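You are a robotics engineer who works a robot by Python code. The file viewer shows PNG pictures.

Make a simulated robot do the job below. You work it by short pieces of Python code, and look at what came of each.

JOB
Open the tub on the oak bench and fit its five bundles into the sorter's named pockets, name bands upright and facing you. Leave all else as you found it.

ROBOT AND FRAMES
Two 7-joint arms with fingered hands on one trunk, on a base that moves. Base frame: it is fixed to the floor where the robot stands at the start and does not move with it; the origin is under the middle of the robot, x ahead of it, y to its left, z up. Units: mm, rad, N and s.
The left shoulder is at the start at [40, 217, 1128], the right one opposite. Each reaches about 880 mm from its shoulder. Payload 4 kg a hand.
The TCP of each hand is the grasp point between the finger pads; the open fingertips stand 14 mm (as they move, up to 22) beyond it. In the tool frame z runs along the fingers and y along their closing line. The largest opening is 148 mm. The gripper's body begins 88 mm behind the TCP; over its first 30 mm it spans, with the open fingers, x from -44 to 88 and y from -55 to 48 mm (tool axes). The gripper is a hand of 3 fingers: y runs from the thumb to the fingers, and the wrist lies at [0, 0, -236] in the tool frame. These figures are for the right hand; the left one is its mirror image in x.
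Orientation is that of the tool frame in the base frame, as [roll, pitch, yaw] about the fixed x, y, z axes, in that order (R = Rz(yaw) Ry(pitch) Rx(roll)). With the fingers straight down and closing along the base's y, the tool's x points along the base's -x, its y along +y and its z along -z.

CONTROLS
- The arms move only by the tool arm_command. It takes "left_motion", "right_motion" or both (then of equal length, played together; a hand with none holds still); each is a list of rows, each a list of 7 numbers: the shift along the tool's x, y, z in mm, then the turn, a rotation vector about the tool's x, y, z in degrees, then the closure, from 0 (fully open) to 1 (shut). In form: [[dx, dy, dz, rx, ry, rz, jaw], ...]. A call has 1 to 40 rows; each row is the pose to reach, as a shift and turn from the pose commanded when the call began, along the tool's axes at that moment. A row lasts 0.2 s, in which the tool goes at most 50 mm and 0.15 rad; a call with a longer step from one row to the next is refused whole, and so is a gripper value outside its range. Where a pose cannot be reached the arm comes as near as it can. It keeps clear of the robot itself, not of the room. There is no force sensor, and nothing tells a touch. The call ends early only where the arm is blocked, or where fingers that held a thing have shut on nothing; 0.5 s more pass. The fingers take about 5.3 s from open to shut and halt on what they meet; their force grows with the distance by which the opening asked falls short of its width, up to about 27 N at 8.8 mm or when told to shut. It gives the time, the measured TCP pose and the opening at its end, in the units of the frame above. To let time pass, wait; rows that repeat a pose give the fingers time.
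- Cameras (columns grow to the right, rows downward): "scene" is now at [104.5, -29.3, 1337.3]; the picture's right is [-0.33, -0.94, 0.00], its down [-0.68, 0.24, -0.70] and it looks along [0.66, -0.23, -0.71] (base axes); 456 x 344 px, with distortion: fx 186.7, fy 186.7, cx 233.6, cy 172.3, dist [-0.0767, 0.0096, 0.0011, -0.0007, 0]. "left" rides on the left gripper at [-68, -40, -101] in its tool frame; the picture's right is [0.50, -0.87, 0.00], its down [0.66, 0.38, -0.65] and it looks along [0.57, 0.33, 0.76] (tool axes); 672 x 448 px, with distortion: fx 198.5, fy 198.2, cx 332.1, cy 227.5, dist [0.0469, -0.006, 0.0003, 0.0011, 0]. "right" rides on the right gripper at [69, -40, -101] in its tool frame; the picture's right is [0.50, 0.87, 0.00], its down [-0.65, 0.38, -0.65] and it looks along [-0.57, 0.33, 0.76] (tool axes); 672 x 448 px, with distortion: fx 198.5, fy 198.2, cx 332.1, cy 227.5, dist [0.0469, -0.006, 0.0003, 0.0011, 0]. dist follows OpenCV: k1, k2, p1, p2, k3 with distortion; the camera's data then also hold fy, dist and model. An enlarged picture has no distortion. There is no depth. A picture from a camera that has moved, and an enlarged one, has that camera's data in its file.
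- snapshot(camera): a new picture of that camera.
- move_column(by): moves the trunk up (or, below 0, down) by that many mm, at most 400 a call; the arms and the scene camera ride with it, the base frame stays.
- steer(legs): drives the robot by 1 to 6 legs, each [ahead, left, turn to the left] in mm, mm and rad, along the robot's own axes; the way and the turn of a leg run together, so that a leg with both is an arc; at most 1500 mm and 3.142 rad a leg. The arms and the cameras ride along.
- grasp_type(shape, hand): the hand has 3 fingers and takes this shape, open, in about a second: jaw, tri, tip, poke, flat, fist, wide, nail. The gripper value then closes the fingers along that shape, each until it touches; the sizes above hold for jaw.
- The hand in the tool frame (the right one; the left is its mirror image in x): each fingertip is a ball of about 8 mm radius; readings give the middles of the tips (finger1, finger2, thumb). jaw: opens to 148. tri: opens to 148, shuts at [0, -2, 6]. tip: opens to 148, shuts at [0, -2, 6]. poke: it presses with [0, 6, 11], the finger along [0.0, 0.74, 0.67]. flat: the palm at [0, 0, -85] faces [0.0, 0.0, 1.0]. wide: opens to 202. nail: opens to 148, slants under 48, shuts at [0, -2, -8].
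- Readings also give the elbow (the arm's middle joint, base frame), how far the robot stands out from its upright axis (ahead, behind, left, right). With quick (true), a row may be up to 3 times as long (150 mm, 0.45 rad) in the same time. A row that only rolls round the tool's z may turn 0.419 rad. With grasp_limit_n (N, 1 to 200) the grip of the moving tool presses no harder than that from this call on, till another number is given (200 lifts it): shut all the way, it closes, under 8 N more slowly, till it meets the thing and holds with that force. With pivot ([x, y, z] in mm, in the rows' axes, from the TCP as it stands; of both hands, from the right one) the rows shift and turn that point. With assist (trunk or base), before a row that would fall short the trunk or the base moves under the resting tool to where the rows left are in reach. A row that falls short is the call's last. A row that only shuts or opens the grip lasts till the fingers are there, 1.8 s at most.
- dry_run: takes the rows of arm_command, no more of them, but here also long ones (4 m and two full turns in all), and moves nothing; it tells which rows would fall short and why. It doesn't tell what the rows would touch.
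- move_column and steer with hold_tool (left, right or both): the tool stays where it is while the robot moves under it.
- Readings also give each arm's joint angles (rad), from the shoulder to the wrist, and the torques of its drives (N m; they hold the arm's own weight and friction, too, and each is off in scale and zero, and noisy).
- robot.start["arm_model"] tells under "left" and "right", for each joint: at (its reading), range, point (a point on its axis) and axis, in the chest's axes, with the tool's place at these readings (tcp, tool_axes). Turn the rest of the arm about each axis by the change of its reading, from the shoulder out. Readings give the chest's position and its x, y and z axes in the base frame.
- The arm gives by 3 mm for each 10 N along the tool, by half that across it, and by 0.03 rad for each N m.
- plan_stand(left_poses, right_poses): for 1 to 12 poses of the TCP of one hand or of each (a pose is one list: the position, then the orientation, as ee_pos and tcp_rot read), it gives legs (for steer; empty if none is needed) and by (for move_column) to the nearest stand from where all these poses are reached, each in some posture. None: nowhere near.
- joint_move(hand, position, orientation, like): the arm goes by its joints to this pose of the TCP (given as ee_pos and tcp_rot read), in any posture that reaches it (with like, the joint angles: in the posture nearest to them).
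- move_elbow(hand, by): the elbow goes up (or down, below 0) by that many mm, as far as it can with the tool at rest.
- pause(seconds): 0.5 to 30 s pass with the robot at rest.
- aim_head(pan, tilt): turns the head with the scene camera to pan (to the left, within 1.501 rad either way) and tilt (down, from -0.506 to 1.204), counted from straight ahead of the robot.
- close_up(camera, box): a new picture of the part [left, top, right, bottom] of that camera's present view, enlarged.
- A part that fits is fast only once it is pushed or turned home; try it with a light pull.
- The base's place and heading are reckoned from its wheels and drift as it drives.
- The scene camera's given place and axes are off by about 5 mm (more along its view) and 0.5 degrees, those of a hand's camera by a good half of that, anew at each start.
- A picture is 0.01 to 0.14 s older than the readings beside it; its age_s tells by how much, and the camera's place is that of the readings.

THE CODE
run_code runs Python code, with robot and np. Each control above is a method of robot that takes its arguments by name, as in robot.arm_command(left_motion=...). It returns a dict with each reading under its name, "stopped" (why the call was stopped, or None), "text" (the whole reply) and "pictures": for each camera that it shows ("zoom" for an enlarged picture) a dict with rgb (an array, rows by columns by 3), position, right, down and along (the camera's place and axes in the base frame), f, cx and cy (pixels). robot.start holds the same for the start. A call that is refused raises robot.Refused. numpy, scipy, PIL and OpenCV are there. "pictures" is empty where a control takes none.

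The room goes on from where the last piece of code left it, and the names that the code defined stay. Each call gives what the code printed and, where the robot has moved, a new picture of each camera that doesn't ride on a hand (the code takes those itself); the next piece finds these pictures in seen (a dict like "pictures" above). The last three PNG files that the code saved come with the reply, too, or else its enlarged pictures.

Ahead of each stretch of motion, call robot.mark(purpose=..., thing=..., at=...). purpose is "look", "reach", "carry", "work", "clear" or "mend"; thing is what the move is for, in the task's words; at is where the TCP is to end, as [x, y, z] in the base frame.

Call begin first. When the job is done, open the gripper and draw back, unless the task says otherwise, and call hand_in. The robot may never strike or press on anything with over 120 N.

Request:
begin()

```text
The code runs in /workdir/runs/start0.
time_s: 0.0
left_ee_pos: [515.1, 59.5, 1004.9]
left_tcp_rot: [3.14, 0.0, -3.14]
left_finger_gap: 147.9
left_shape: jaw
left_fingertips: [[-71.4, 40.9, 6.8], [70.1, 40.8, 6.0], [0.3, -82.6, 6.2]]
left_joint angles: [1.862, 0.333, -1.656, 1.536, -1.929, 1.939, -1.007]
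left_joint torques: [18.19, -0.15, 5.96, -2.28, -0.18, -0.01, 0.08]
left_elbow: [382.2, 307.0, 1228.8]
right_ee_pos: [355.2, -332.3, 968.1]
right_tcp_rot: [3.139, -0.002, 3.142]
right_finger_gap: 148.1
right_shape: jaw
right_fingertips: [[71.0, 41.5, 6.5], [-70.8, 41.0, 5.0], [-0.2, -81.7, 5.7]]
right_joint angles: [1.489, 1.21, -1.169, 2.253, -2.246, 2.327, 1.773]
right_joint torques: [9.99, -1.06, 5.29, -0.32, 0.04, 0.07, -0.05]
right_elbow: [192.8, -549.2, 1125.6]
trunk travel left (down, up): [-298.0, 207.0]
robot x, y, heading: [1.2, -3.1, -0.0]
stands out: [609.0, 276.0, 371.0, 622.0]
chest position: [4.9, -1.7, 1127.4]
chest axes: [[1.0, 0.0, -0.0042], [0.0, 1.0, 0.0014], [0.0042, -0.0014, 1.0]]
head pan, tilt: [-0.335, 0.792]
at 0 s; pictures: scene
```

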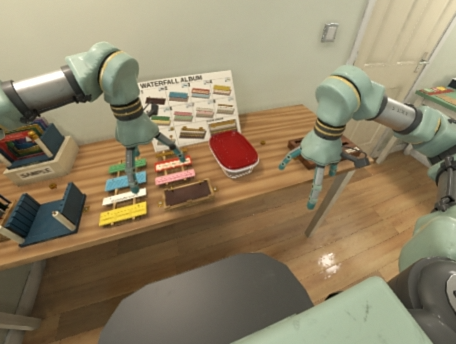

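```python
from PIL import Image
import json
print(robot.start.keys())
p=robot.start['pictures']['scene']
print({k:v for k,v in p.items() if k!='rgb'})
def save(p,name,scale=1):
    im=Image.fromarray(p['rgb'])
    if scale!=1: im=im.resize((int(im.width*scale),int(im.height*scale)),Image.LANCZOS)
    im.save(name)
r=robot.close_up(camera='scene',box=[85,60,285,230]); z1=r['pictures']['zoom']; save(z1,'z1.png')
print({k:v for k,v in z1.items() if k!='rgb'}, z1['rgb'].shape)
r=robot.close_up(camera='scene',box=[135,65,245,150]); z2=r['pictures']['zoom']; save(z2,'z2.png')
r=robot.close_up(camera='scene',box=[95,145,225,230]); z3=r['pictures']['zoom']; save(z3,'z3.png')
```

```text
dict_keys(['stopped', 'text', 'time_s', 'left_ee_pos', 'left_tcp_rot', 'left_finger_gap', 'left_shape', 'left_fingertips', 'left_joint angles', 'left_joint torques', 'left_elbow', 'right_ee_pos', 'right_tcp_rot', 'right_finger_gap', 'right_shape', 'right_fingertips', 'right_joint angles', 'right_joint torques', 'right_elbow', 'trunk travel left (down, up)', 'robot x, y, heading', 'stands out', 'chest position', 'chest axes', 'head pan, tilt', 'pictures', 'arm_model'])
{'position': array([ 104.5,  -29.3, 1337.3]), 'right': array([-3.293e-01, -9.442e-01,  1.000e-04]), 'down': array([-0.675 ,  0.2354, -0.6992]), 'along': array([ 0.6602, -0.2303, -0.7149]), 'f': 186.7, 'cx': 233.6, 'cy': 172.3, 'fy': 186.7, 'dist': array([-0.0767,  0.0096,  0.0011, -0.0007,  0.    ]), 'model': 'radial', 'age_s': 0.032}
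{'position': array([ 104.5,  -29.3, 1337.3]), 'right': array([-3.293e-01, -9.442e-01,  1.000e-04]), 'down': array([-0.675 ,  0.2354, -0.6992]), 'along': array([ 0.6602, -0.2303, -0.7149]), 'f': 354.4, 'cx': 329.9, 'cy': 231.3, 'age_s': 0.032} (347, 456, 3)
at 0 s; pictures: z1.png, z2.png, z3.png
```

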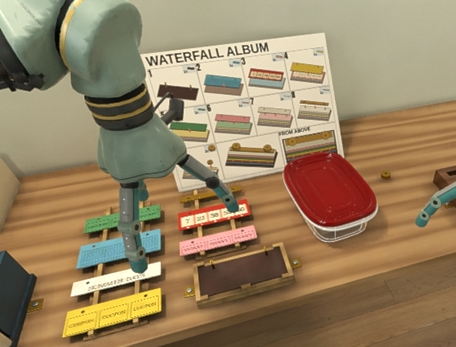

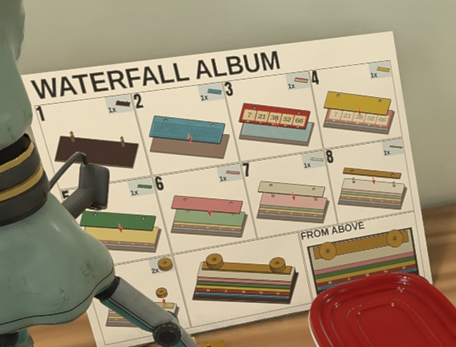

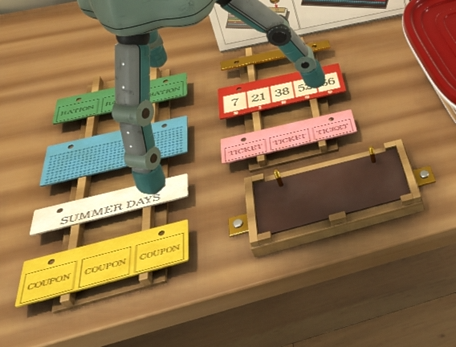

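```python
r=robot.close_up(camera='scene',box=[0,110,130,260]); z1=r['pictures']['zoom']; save(z1,'z1.png',2)
r=robot.close_up(camera='scene',box=[265,110,385,200]); z2=r['pictures']['zoom']; save(z2,'z2.png',2)
r=robot.close_up(camera='scene',box=[356,50,456,150]); z3=r['pictures']['zoom']; save(z3,'z3.png',2)
```

```text
at 0 s; pictures: z1.png, z2.png, z3.png
```

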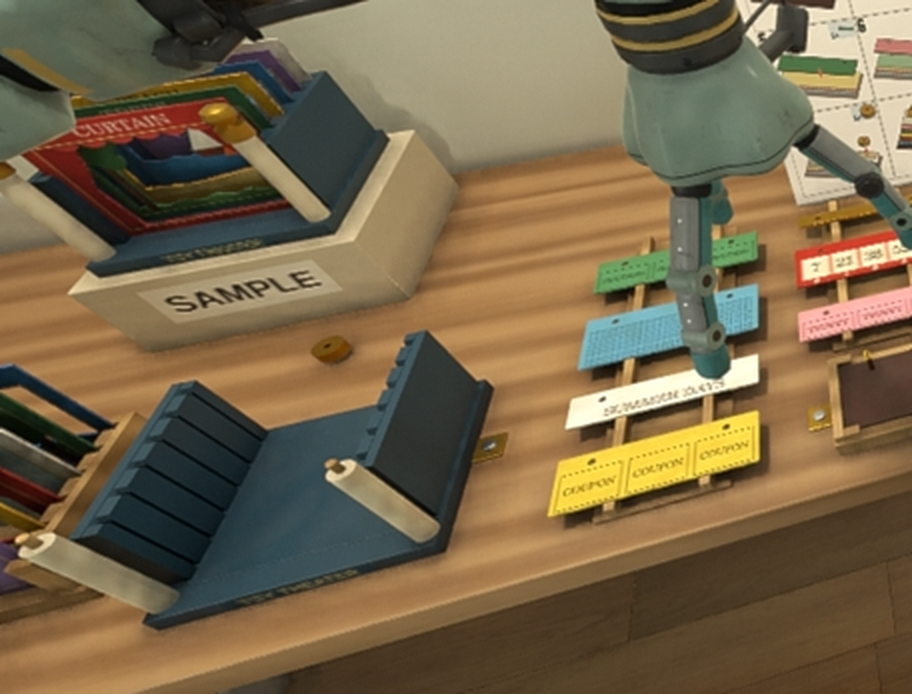

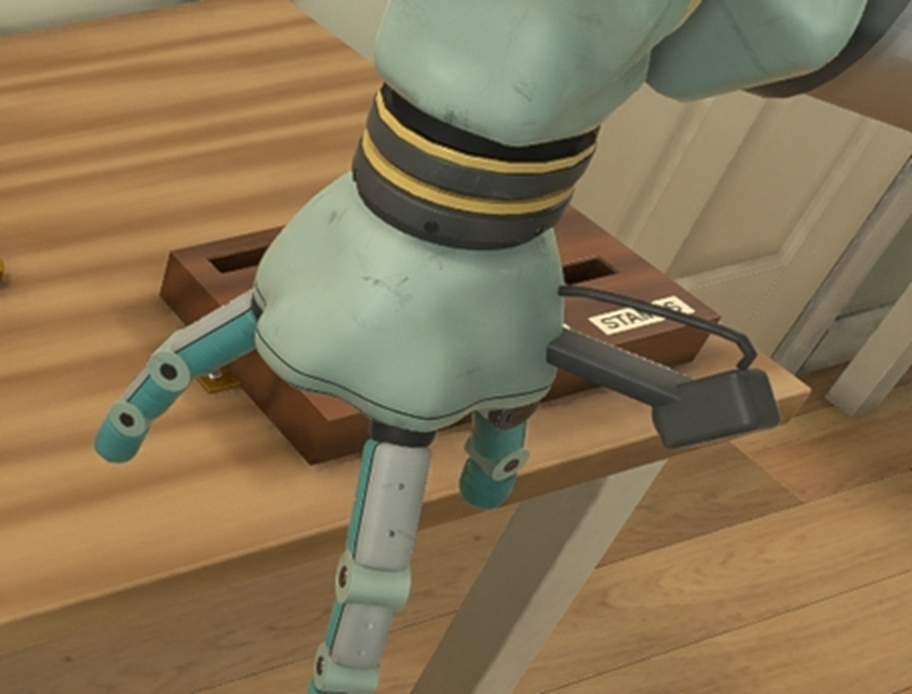

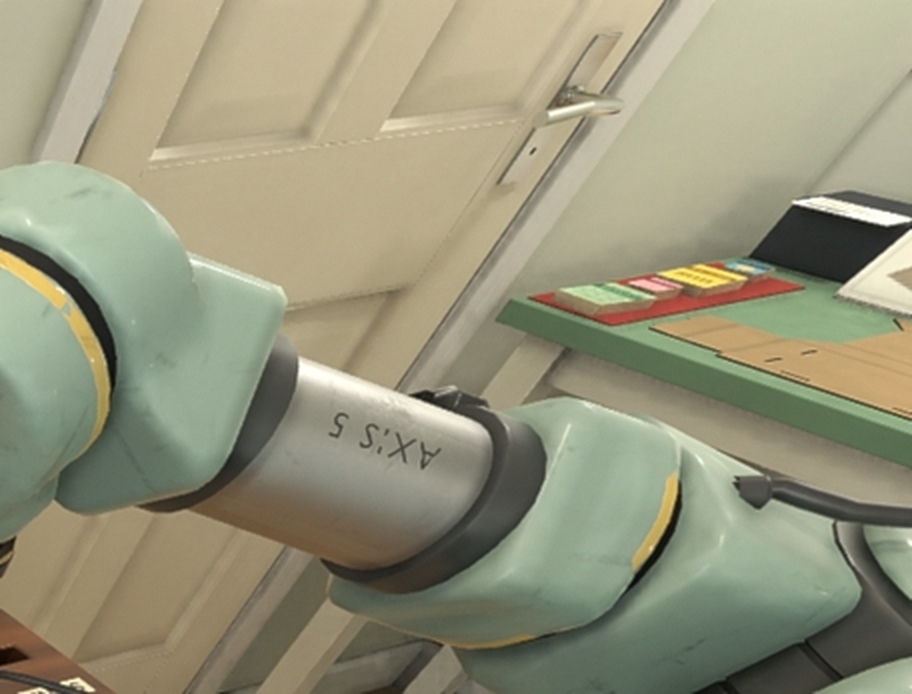

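```python
pr0=robot.snapshot(camera='right')['pictures']['right']; save(pr0,'z1.png',1.5)
pl0=robot.snapshot(camera='left')['pictures']['left']; save(pl0,'z2.png',1.5)
r=robot.close_up(camera='scene',box=[200,122,275,184]); zt0=r['pictures']['zoom']; save(zt0,'z3.png',2)
for p in (pr0,pl0,zt0): print({k:v for k,v in p.items() if k!='rgb'})
print(robot.start['arm_model'])
```

```text
{'position': array([ 287.6, -372. , 1068.9]), 'right': array([-0.4997,  0.8662,  0.0013]), 'down': array([0.6555, 0.3772, 0.6543]), 'along': array([ 0.5662,  0.3279, -0.7562]), 'f': 198.5, 'cx': 332.1, 'cy': 227.5, 'fy': 198.2, 'dist': array([ 0.0469, -0.006 ,  0.0003,  0.0011,  0.    ]), 'model': 'radial', 'age_s': 0.041}
{'position': array([ 584.2,   19.6, 1103.5]), 'right': array([-4.993e-01, -8.664e-01, -5.000e-04]), 'down': array([-0.6557,  0.3775,  0.6539]), 'along': array([-0.5664,  0.3268, -0.7566]), 'f': 198.5, 'cx': 332.1, 'cy': 227.5, 'fy': 198.2, 'dist': array([ 0.0469, -0.006 ,  0.0003,  0.0011,  0.    ]), 'model': 'radial', 'age_s': 0.028}
{'position': array([ 104.5,  -29.3, 1337.3]), 'right': array([-3.293e-01, -9.442e-01,  1.000e-04]), 'down': array([-0.675 ,  0.2354, -0.6992]), 'along': array([ 0.6602, -0.2303, -0.7149]), 'f': 1035.0, 'cx': 205.8, 'cy': 281.5, 'age_s': 0.032}
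{'left': {'at': [1.86296, 0.33266, -1.65597, 1.53537, -1.92876, 1.93976, -1.00636], 'range': [[-1.15192, 2.96706], [-0.40143, 2.56563], [-2.56563, 2.56563], [0.03491, 2.51327], [-2.86234, 2.86234], [-2.86234, 2.86234], [-3.00197, 3.00197]], 'point': [[35.2, 148.0, 0.8], [35.2, 218.1, 0.7], [134.3, 253.9, 30.9], [375.5, 309.2, 101.8], [435.0, 237.4, 112.3], [504.4, 61.8, 116.9], [504.9, 61.7, 61.9]], 'axis': [[0.0, -1.0, 0.0014], [-0.2921, 0.0013, 0.9564], [-0.904, -0.3269, -0.2757], [0.2645, 0.0791, -0.9611], [-0.3677, 0.9296, -0.0247], [0.4589, 0.7329, 0.5023], [-0.0075, 0.0018, 1.0]], 'slides': [False, False, False, False, False, False, False], 'tcp': [506.2, 61.3, -118.7], 'tool_axes': [[-1.0, -0.0009, -0.0075], [-0.0009, 1.0, -0.0018], [0.0075, -0.0018, -1.0]]}, 'right': {'at': [1.48859, 1.21004, -1.16972, 2.25287, -2.24694, 2.32705, 1.77308], 'range': [[-1.15192, 2.96706], [-0.40143, 2.56563], [-2.56563, 2.56563], [0.03491, 2.51327], [-2.86234, 2.86234], [-2.86234, 2.86234], [-3.00197, 3.00197]], 'point': [[35.2, -144.9, 1.2], [35.2, -215.0, 1.3], [73.8, -317.5, -1.6], [190.5, -547.0, 1.4], [257.2, -487.8, 30.5], [345.6, -328.6, 80.8], [346.0, -328.7, 25.8]], 'axis': [[0.0, -1.0, 0.0014], [-0.0778, -0.0014, -0.997], [0.3519, -0.9357, -0.0262], [-0.2926, -0.1365, 0.9464], [0.4684, 0.8424, 0.2663], [-0.1703, 0.8474, -0.503], [0.0074, -0.0018, -1.0]], 'slides': [False, False, False, False, False, False, False], 'tcp': [347.4, -329.0, -154.8], 'tool_axes': [[-1.0, -0.0001, -0.0074], [-0.0001, 1.0, -0.0018], [0.0074, -0.0018, -1.0]]}}
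at 0 s; pictures: z1.png, z2.png, z3.png
```

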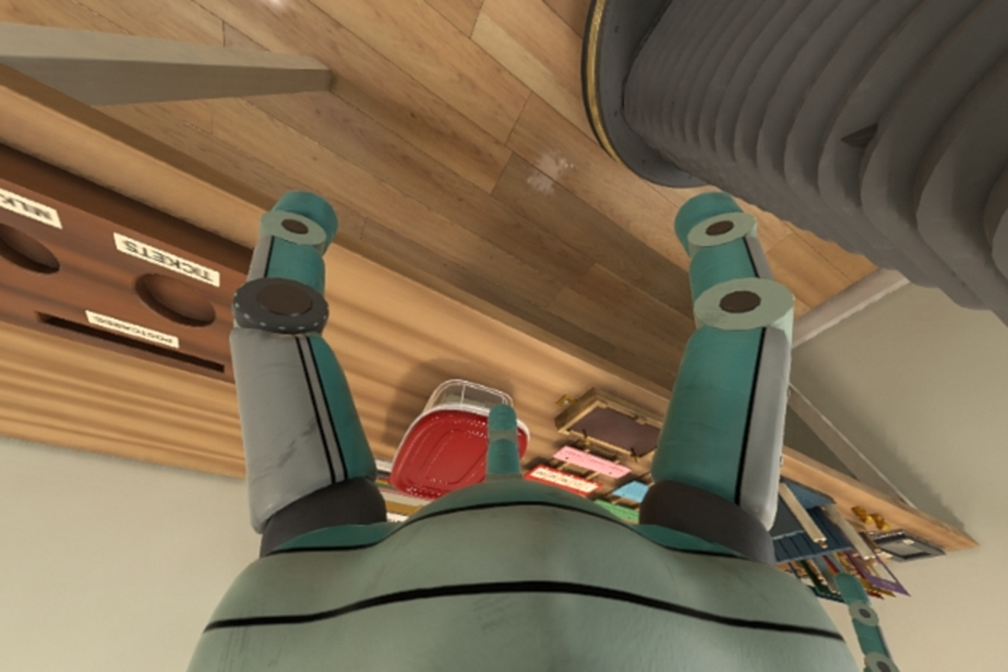

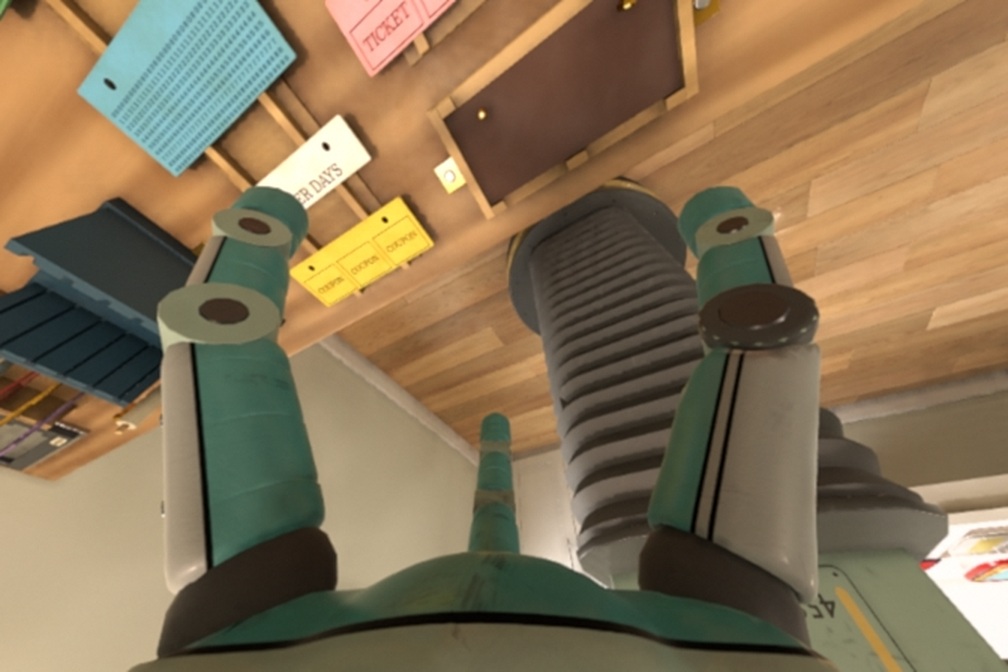

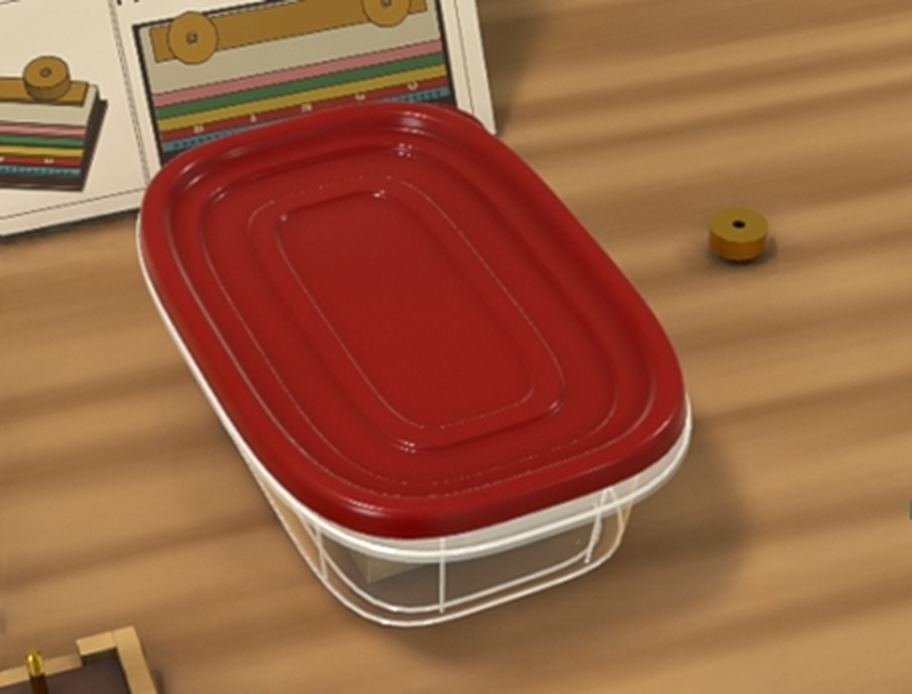

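```python
import cv2
from scipy.spatial.transform import Rotation as Rot
from PIL import ImageDraw
np.set_printoptions(precision=1,suppress=True)
def Kd(p):
    K=np.array([[p['f'],0,p['cx']],[0,p.get('fy',p['f']),p['cy']],[0,0,1.]])
    d=np.array(p.get('dist',np.zeros(5)),float)
    return K,d
def camR(p):
    R=np.array([p['right'],p['down'],p['along']],float).T
    U,_,Vt=np.linalg.svd(R); return U@Vt
def ray(p,uv):
    K,d=Kd(p)
    x=cv2.undistortPointsIter(np.array([[uv]],float),K,d,None,None,(3,100,1e-9))[0,0]
    v=camR(p)@np.array([x[0],x[1],1.]); return np.array(p['position'],float),v/np.linalg.norm(v)
def onz(p,uv,z):
    o,v=ray(p,uv); return o+v*(z-o[2])/v[2]
def proj(p,X):
    K,d=Kd(p); X=np.atleast_2d(np.array(X,float))
    Xc=(X-np.array(p['position']))@camR(p)
    return cv2.projectPoints(Xc,np.zeros(3),np.zeros(3),K,d)[0][:,0]
def tri(*obs):
    A=np.zeros((3,3));b=np.zeros(3);rs=[]
    for p,uv in obs:
        o,v=ray(p,uv);M=np.eye(3)-np.outer(v,v);A+=M;b+=M@o;rs.append((o,M))
    X=np.linalg.solve(A,b)
    return X,[round(float(np.linalg.norm(M@(X-o))),1) for o,M in rs]
def zoom(cam,box,name=None,scale=2):
    p=robot.close_up(camera=cam,box=[int(b) for b in box])['pictures']['zoom']
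    if name: save(p,name,scale)
    return p
def ortho(p,z,xr,yr,res=0.5,name=None,grid=20):
    # top view: up = +x, left=+y
    xs=np.arange(xr[1],xr[0],-res); ys=np.arange(yr[1],yr[0],-res)
    Y,X=np.meshgrid(ys,xs); P=np.stack([X,Y,np.full_like(X,z)],-1).reshape(-1,3)
    uv=proj(p,P).reshape(X.shape+(2,)).astype(np.float32)
    front=((P-p['position'])@camR(p))[:,2].reshape(X.shape)>0
    uv[~front]=-10
    im=cv2.remap(p['rgb'],uv[...,0],uv[...,1],cv2.INTER_CUBIC)
    im=Image.fromarray(im); d=ImageDraw.Draw(im,'RGBA')
    if grid:
        for x in range(int(np.ceil(xr[0]/grid)*grid),int(xr[1])+1,grid):
            v=(xr[1]-x)/res; d.line([(0,v),(im.width,v)],fill=(0,255,255,60)); d.text((0,v),str(x),fill=(255,255,0,255))
        for y in range(int(np.ceil(yr[0]/grid)*grid),int(yr[1])+1,grid):
            u=(yr[1]-y)/res; d.line([(u,0),(u,im.height)],fill=(0,255,255,60)); d.text((u,0),str(y),fill=(255,255,0,255))
    if name: im.save(name)
    return im
zr1=zoom('right',[0,80,200,280],'z1.png',1.5)
zr2=zoom('right',[245,240,385,345],'z2.png',1.5)
zs3=zoom('scene',[212,150,268,186],'z3.png',2)
for p in (zr1,zr2,zs3): print({k:v for k,v in p.items() if k!='rgb'},p['rgb'].shape)
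```

```text
{'position': array([ 287.6, -372. , 1068.9]), 'right': array([-0.5,  0.9,  0. ]), 'down': array([0.7, 0.4, 0.7]), 'along': array([ 0.6,  0.3, -0.8]), 'f': 458.2, 'cx': 753.7, 'cy': 329.1, 'age_s': 0.041} (448, 672, 3)
{'position': array([ 287.6, -372. , 1068.9]), 'right': array([-0.5,  0.9,  0. ]), 'down': array([0.7, 0.4, 0.7]), 'along': array([ 0.6,  0.3, -0.8]), 'f': 860.0, 'cx': 409.2, 'cy': -54.0, 'age_s': 0.041} (448, 672, 3)
{'position': array([ 104.5,  -29.3, 1337.3]), 'right': array([-0.3, -0.9,  0. ]), 'down': array([-0.7,  0.2, -0.7]), 'along': array([ 0.7, -0.2, -0.7]), 'f': 1513.6, 'cx': 175.6, 'cy': 208.7, 'age_s': 0.032} (347, 456, 3)
at 0 s; pictures: z1.png, z2.png, z3.png
```

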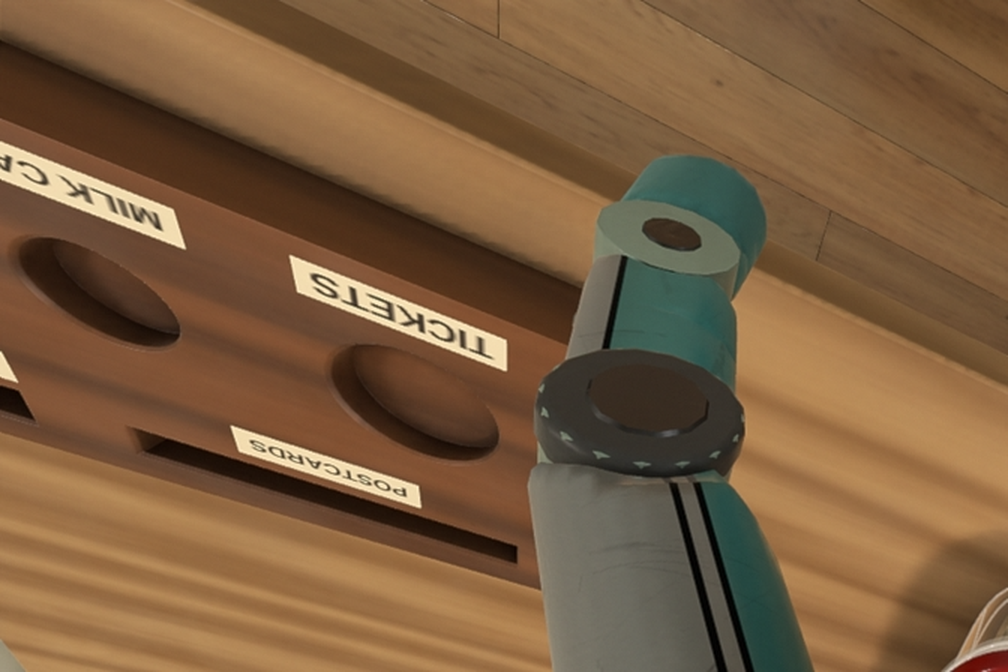

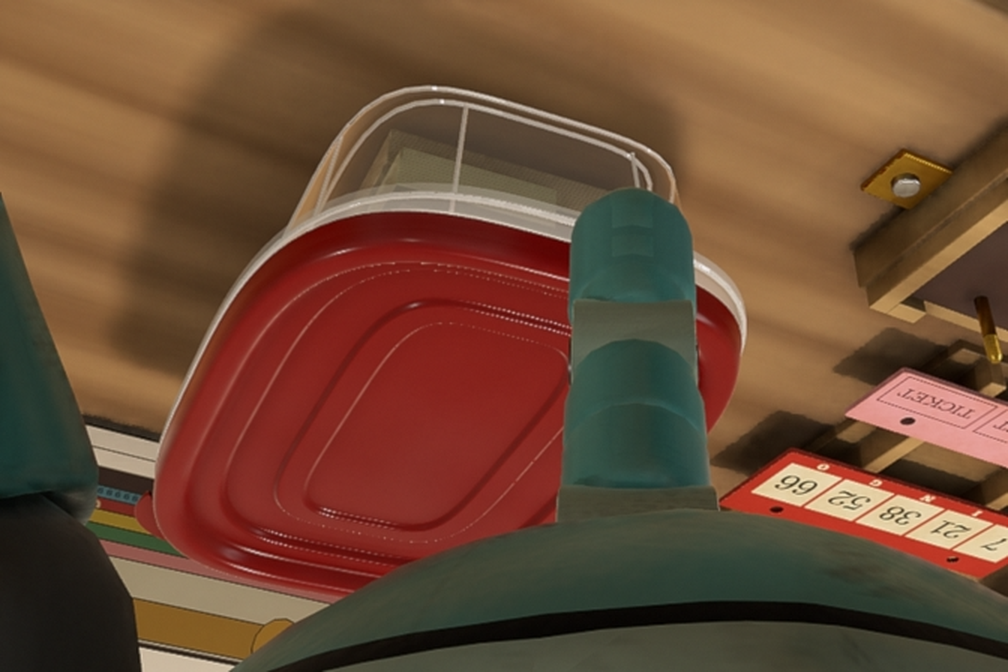

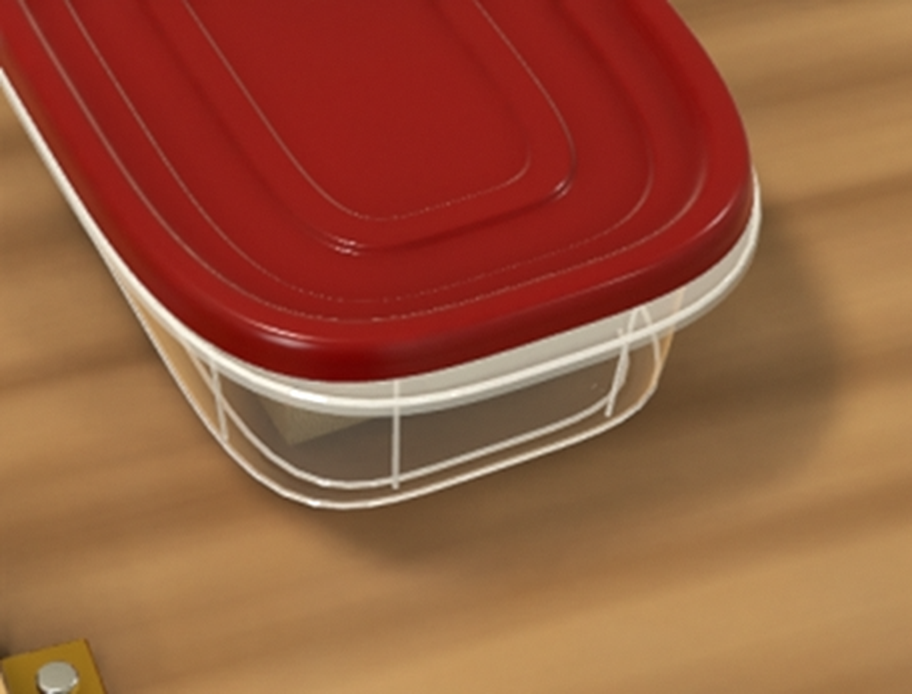

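```python
print('screw',tri((zs3,(58/2,677/2)),(zr2,(906/1.5,187/1.5)),(pl0,(700/1.5,2/1.5))))
print('screw',tri((zs3,(58/2,677/2)),(zr2,(906/1.5,187/1.5))))
print('clamp corner far right',tri((zs3,(83/2,640/2)),(zr2,(862/1.5,187/1.5))),tri((zs3,(83/2,640/2)),(zr2,(910/1.5,210/1.5))))
print('pin',tri((zt0,(36/2,655/2)),(zr2,(994/1.5,358/1.5))))
print('tab',tri((zt0,(475/2,115/2)),(zr2,(140/1.5,515/1.5))))
zs4=zoom('scene',[222,124,252,146],'z1.png',2)
zr3=zoom('right',[245,295,295,335],'z2.png',1.5)
```

```text
screw (array([ 545.4, -111.3,  799.2]), [0.6, 1.9, 1.9])
screw (array([ 542.9, -111.4,  800.9]), [0.5, 0.5])
clamp corner far right (array([ 554.6, -120.3,  796.9]), [0.8, 0.8]) (array([ 538.3, -117.1,  816. ]), [1.1, 1.1])
pin (array([567.5, -61.9, 836.5]), [0.1, 0.1])
tab (array([ 771.5, -288.6,  862.4]), [2.5, 2.5])
at 0 s; pictures: z1.png, z2.png
```

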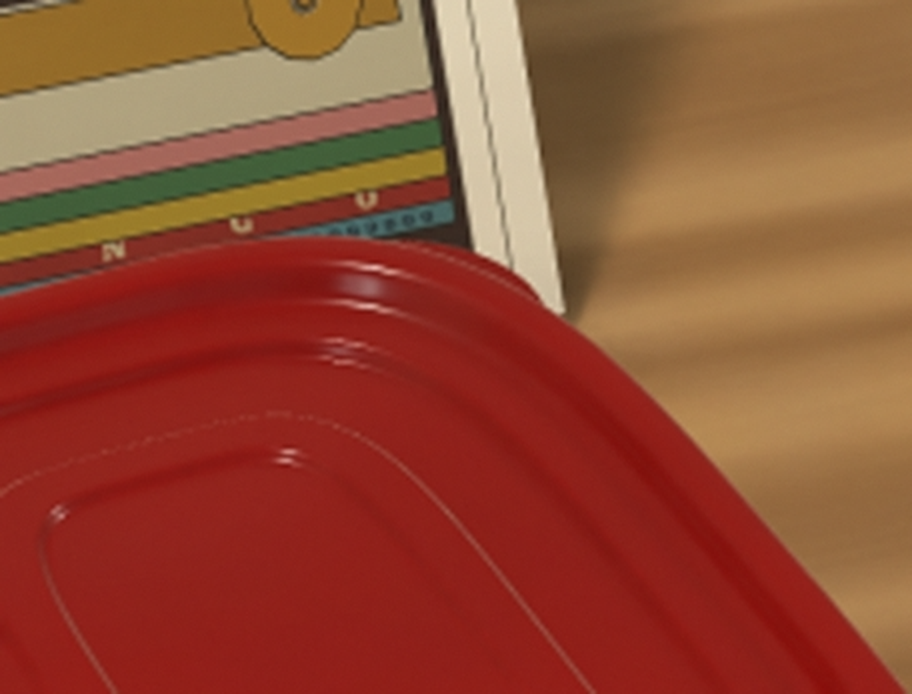

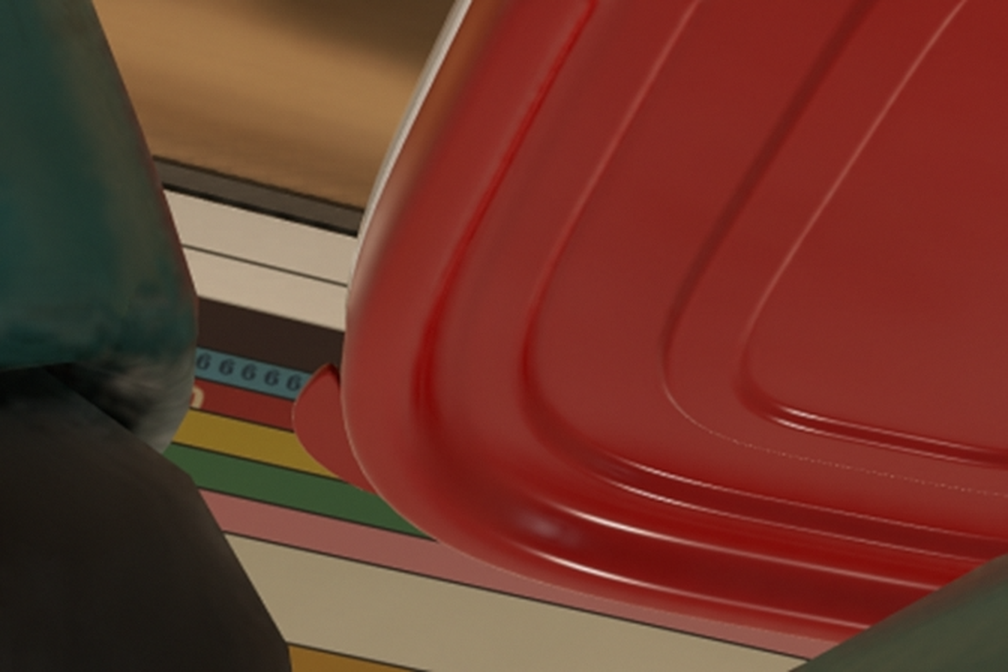

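```python
ims=[ortho(p,z,(520,820),(-330,-110),0.7) for z in (860,870) for p in (zt0,zr2)]
W=sum(i.width for i in ims); o=Image.new('RGB',(W,ims[0].height)); x=0
for i in ims: o.paste(i,(x,0)); x+=i.width
o.save('z1.png')
zs5=zoom('scene',[150,90,390,230])
ortho(zs5,793,(380,1000),(-900,100),1,'z2.png',50)
ortho(pr0,825,(400,700),(-800,-350),0.5,'z3.png',20)
```

```text
at 0 s; pictures: z1.png, z2.png, z3.png
```

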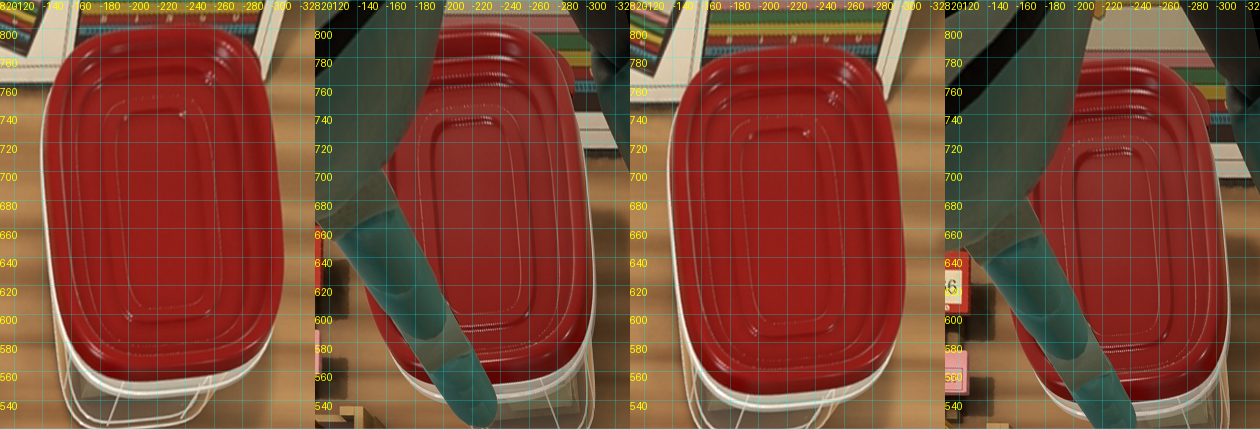

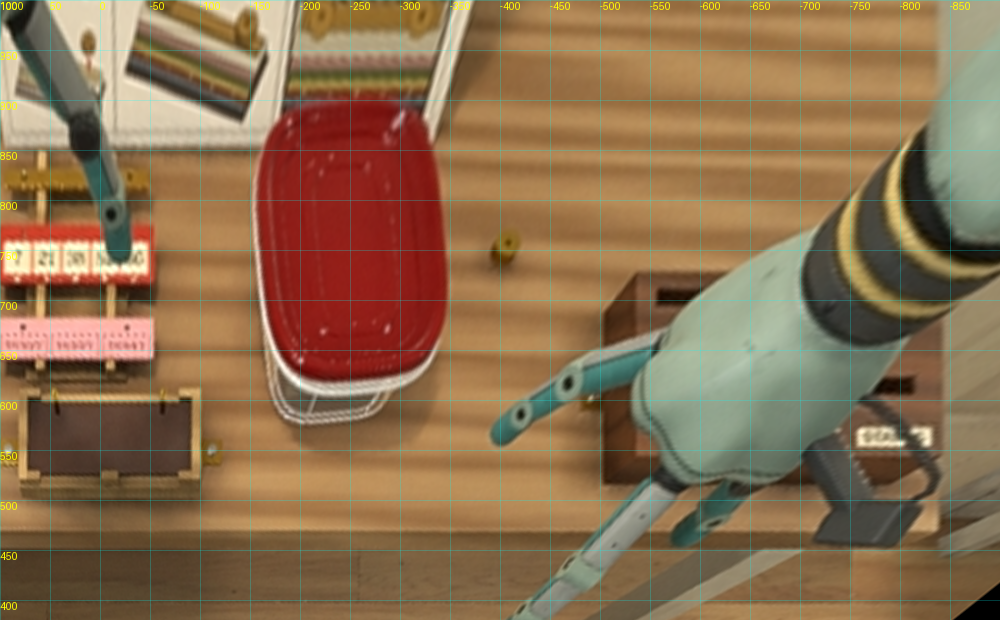

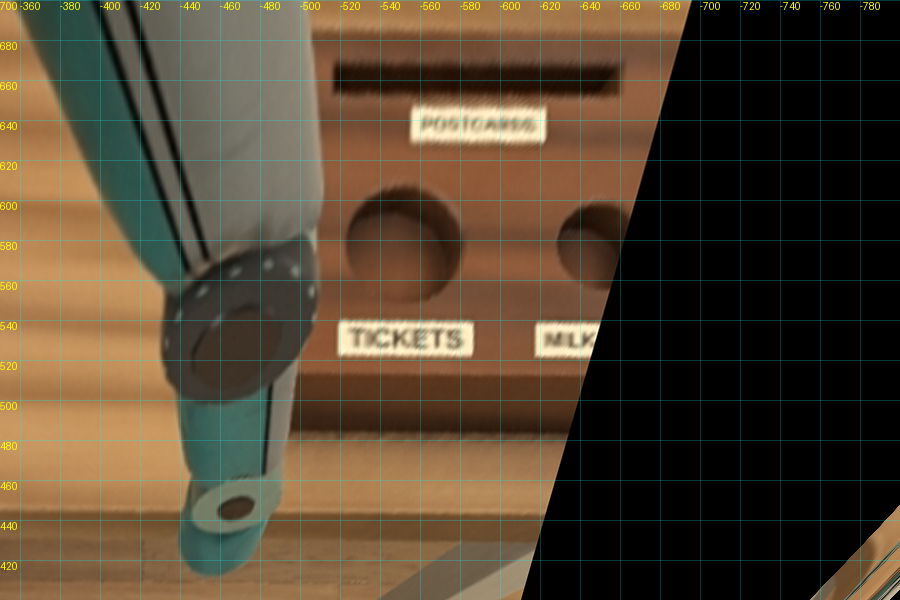

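```python
ps0=robot.start['pictures']['scene']
ims=[ortho(p,0,(-700,1100),(-1500,400),4,None,200) for p in (ps0,pl0,pr0)]
def hcat(ims,name):
    W=sum(i.width for i in ims); o=Image.new('RGB',(W,max(i.height for i in ims))); x=0
    for i in ims: o.paste(i,(x,0)); x+=i.width
    o.save(name)
hcat(ims,'z1.png')
print('green table corner',onz(ps0,(416,92),800),'leg',onz(ps0,(307,236),0))
for z in (850,900,950,1000): print(z,onz(ps0,(240,253),z),onz(ps0,(125,299),z),onz(ps0,(310,300),z))
zl=zoom('scene',[95,95,205,200],'z2.png',2)
zr=zoom('scene',[270,115,375,215],'z3.png',2)
```

```text
green table corner [  983.1 -1932.1   800. ] leg [ 513.3 -765.6    0. ]
850 [ 273.  -105.7  850. ] [255.5 179.5 850. ] [ 118.1 -216.6  850. ]
900 [255.7 -97.9 900. ] [240.  158.1 900. ] [ 116.7 -197.4  900. ]
950 [238.4 -90.  950. ] [224.5 136.7 950. ] [ 115.3 -178.2  950. ]
1000 [ 221.1  -82.2 1000. ] [ 209.   115.2 1000. ] [ 113.9 -159.  1000. ]
at 0 s; pictures: z1.png, z2.png, z3.png
```

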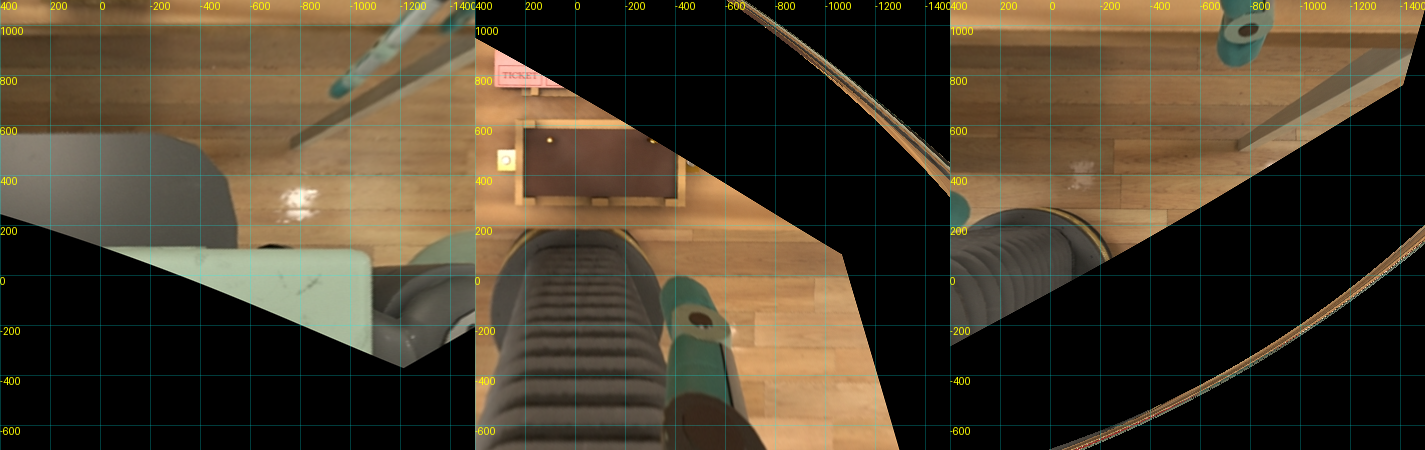

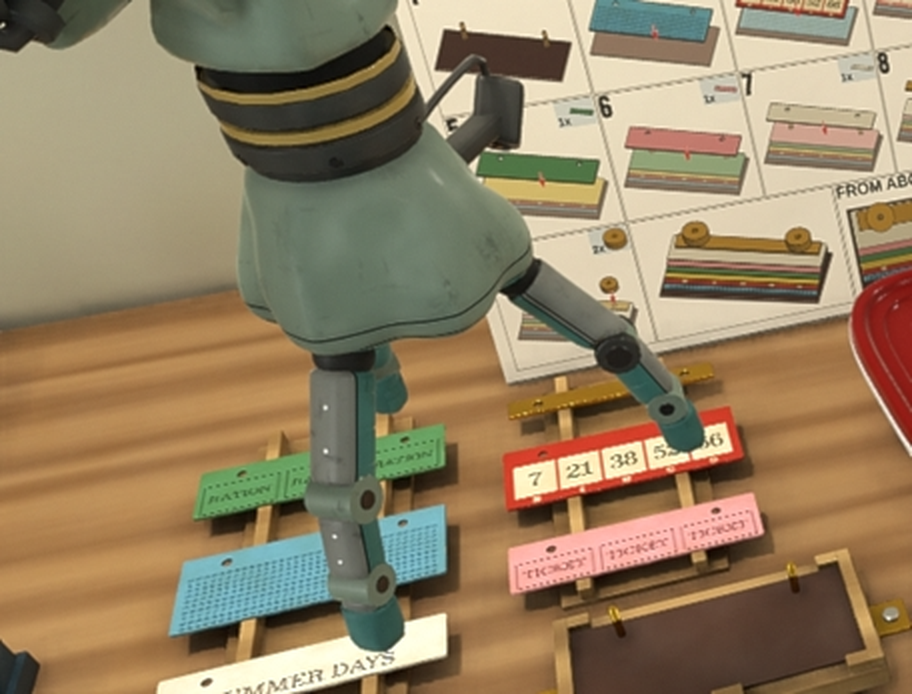

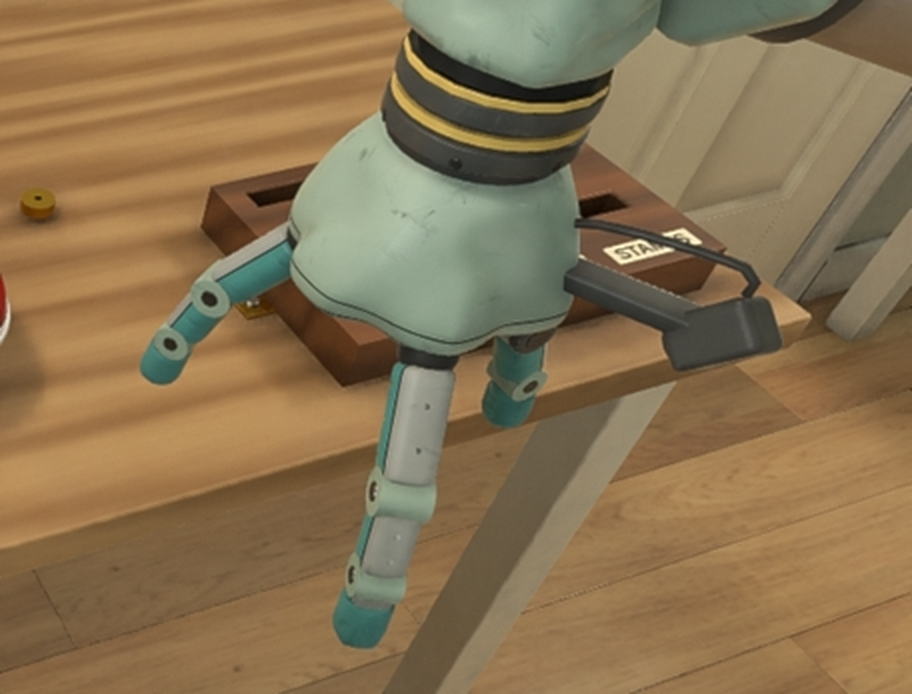

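```python
S=dict(robot.start)
def upd(r):
    for k,v in r.items():
        if k not in('pictures',): S[k]=v
    if r.get('stopped'): print('STOPPED:',r['stopped'])
    return r
robot.mark(purpose='reach',thing='tub',at=[635,-320,1005])
r=upd(robot.steer(legs=[[120,-380,0]]))
r=upd(robot.aim_head(pan=0.0,tilt=0.85))
print(r['text'])
```

```text
time_s: 4.6
left_ee_pos: [635.5, -337.8, 1002.8]
left_tcp_rot: [3.14, -0.002, 3.135]
left_finger_gap: 147.9
left_shape: jaw
left_fingertips: [[-71.4, 40.9, 6.8], [70.1, 40.8, 6.0], [0.3, -82.6, 6.2]]
left_joint angles: [1.864, 0.332, -1.656, 1.534, -1.929, 1.941, -1.007]
left_joint torques: [18.71, -0.68, 5.86, -2.12, -0.03, 0.08, 0.11]
left_elbow: [501.7, -86.4, 1229.1]
right_ee_pos: [474.1, -727.3, 967.8]
right_tcp_rot: [3.139, -0.001, 3.135]
right_finger_gap: 148.1
right_shape: jaw
right_fingertips: [[71.0, 41.5, 6.5], [-70.8, 41.0, 5.0], [-0.2, -81.7, 5.7]]
right_joint angles: [1.489, 1.21, -1.169, 2.251, -2.246, 2.327, 1.772]
right_joint torques: [9.83, -1.31, 5.36, -0.38, 0.03, 0.08, -0.01]
right_elbow: [312.6, -940.4, 1127.1]
trunk travel left (down, up): [-298.0, 207.0]
robot x, y, heading: [122.1, -390.0, -0.006]
stands out: [609.0, 276.0, 371.0, 622.0]
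chest position: [124.1, -394.7, 1127.8]
chest axes: [[1.0, -0.0069, -0.0042], [0.0069, 1.0, 0.0014], [0.0042, -0.0014, 1.0]]
head pan, tilt: [0.0, 0.85]
at 5 s; pictures: scene
```

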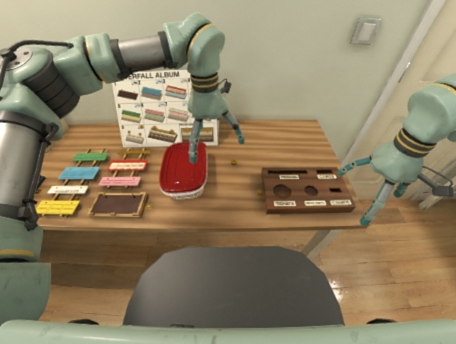

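```python
ps1=seen['scene']
zS1=zoom('scene',[252,155,362,225],'z1.png',2.5)
zT1=zoom('scene',[150,135,225,205],'z2.png',2.5)
pl1=robot.snapshot(camera='left')['pictures']['left']
pr1=robot.snapshot(camera='right')['pictures']['right']
hcat([Image.fromarray(pl1['rgb']),Image.fromarray(pr1['rgb'])],'z3.png')
```

```text
at 5 s; pictures: z1.png, z2.png, z3.png
```

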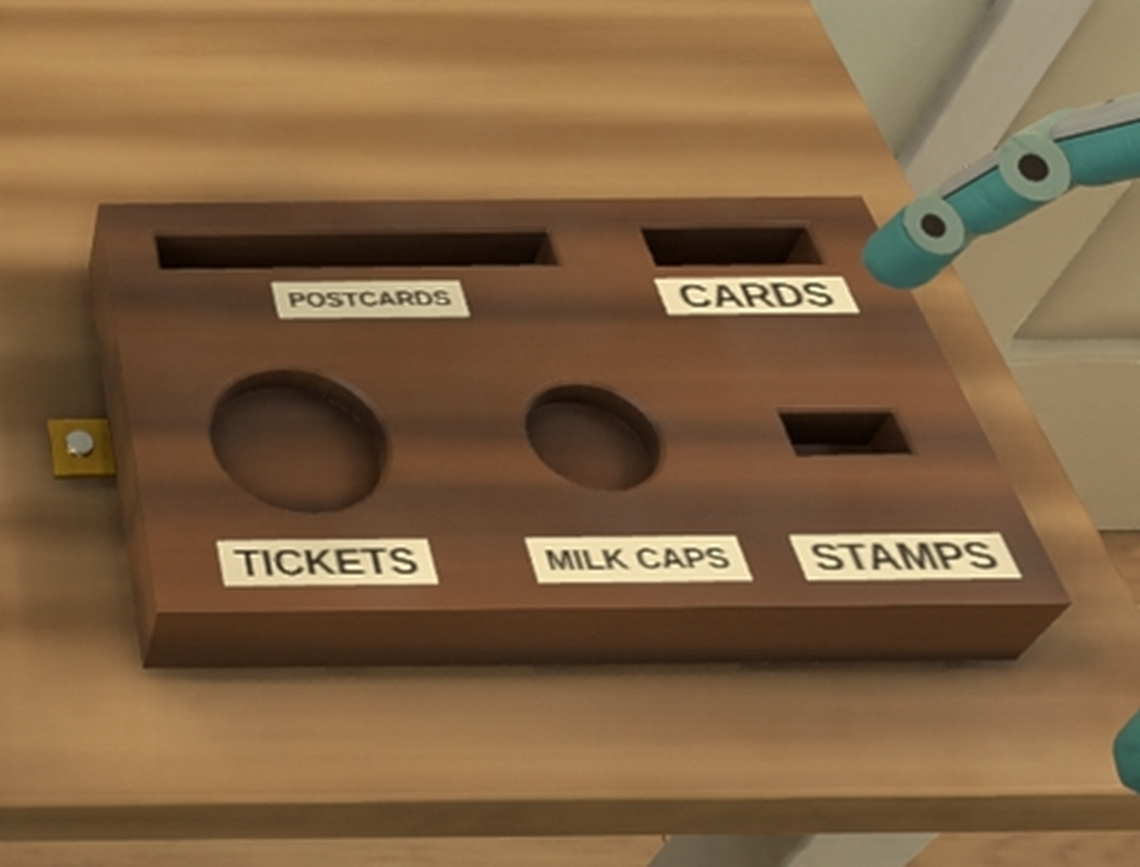

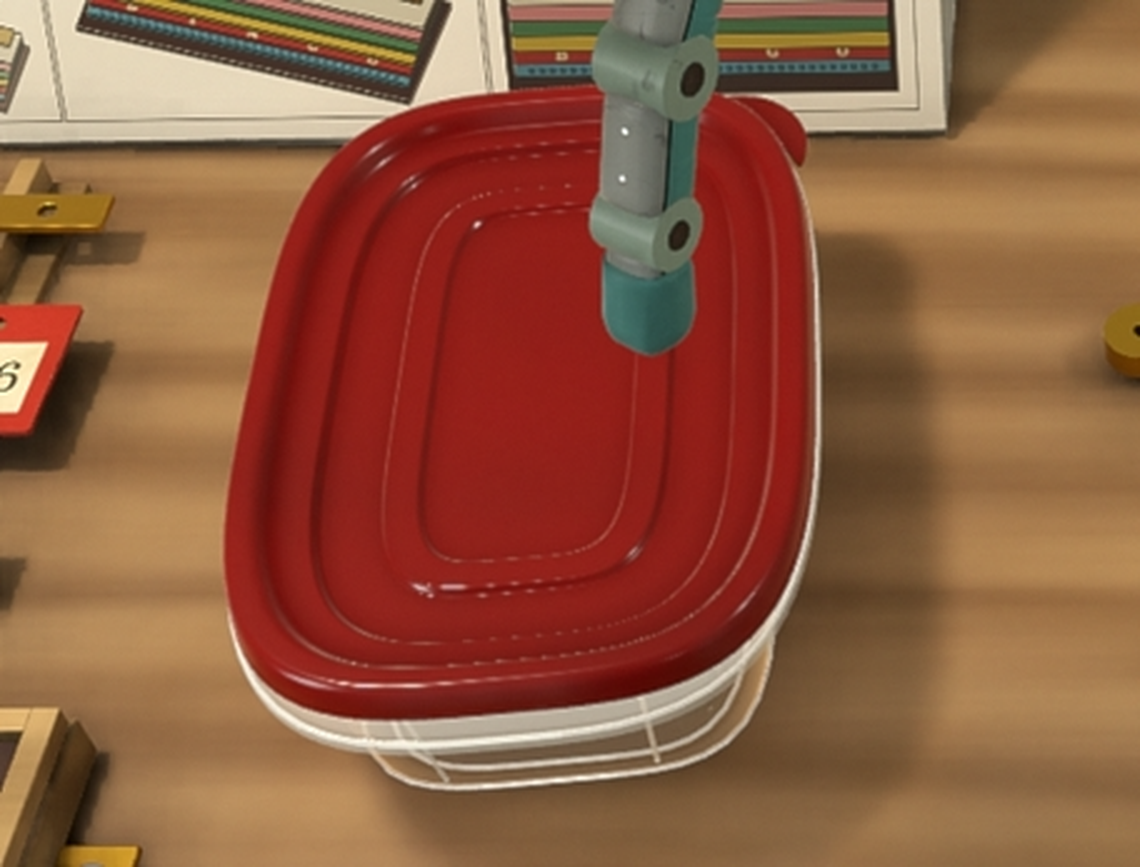

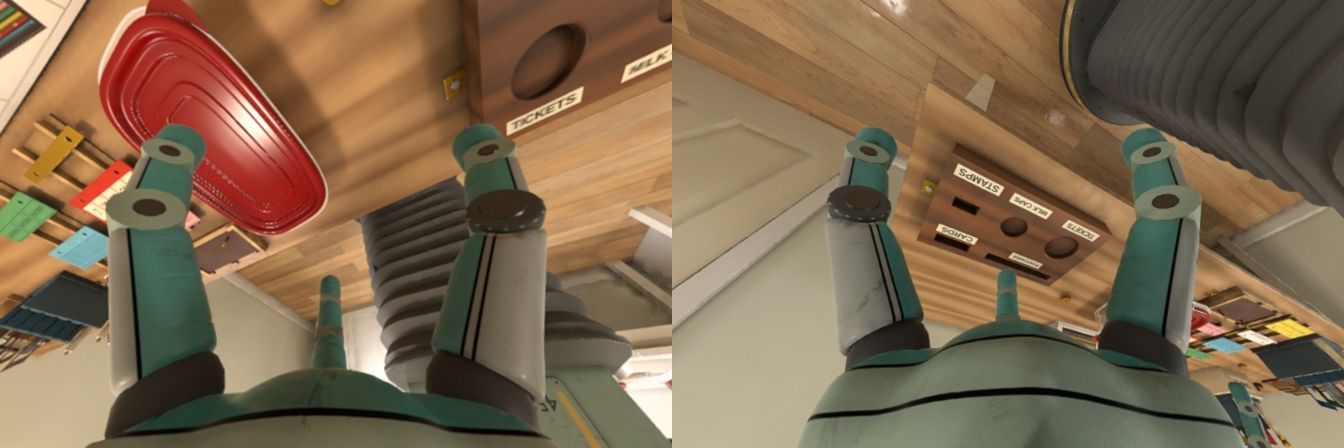

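```python
zl1=zoom('left',[85,0,245,100],'z1.png',1.7)
zl2=zoom('left',[90,0,340,245],'z2.png',1.7)
zr4=zoom('right',[235,135,450,295],'z3.png',1.7)
zl3=zoom('left',[430,0,672,145])
zr5=zoom('right',[490,285,590,345])
```

```text
at 5 s; pictures: z1.png, z2.png, z3.png
```

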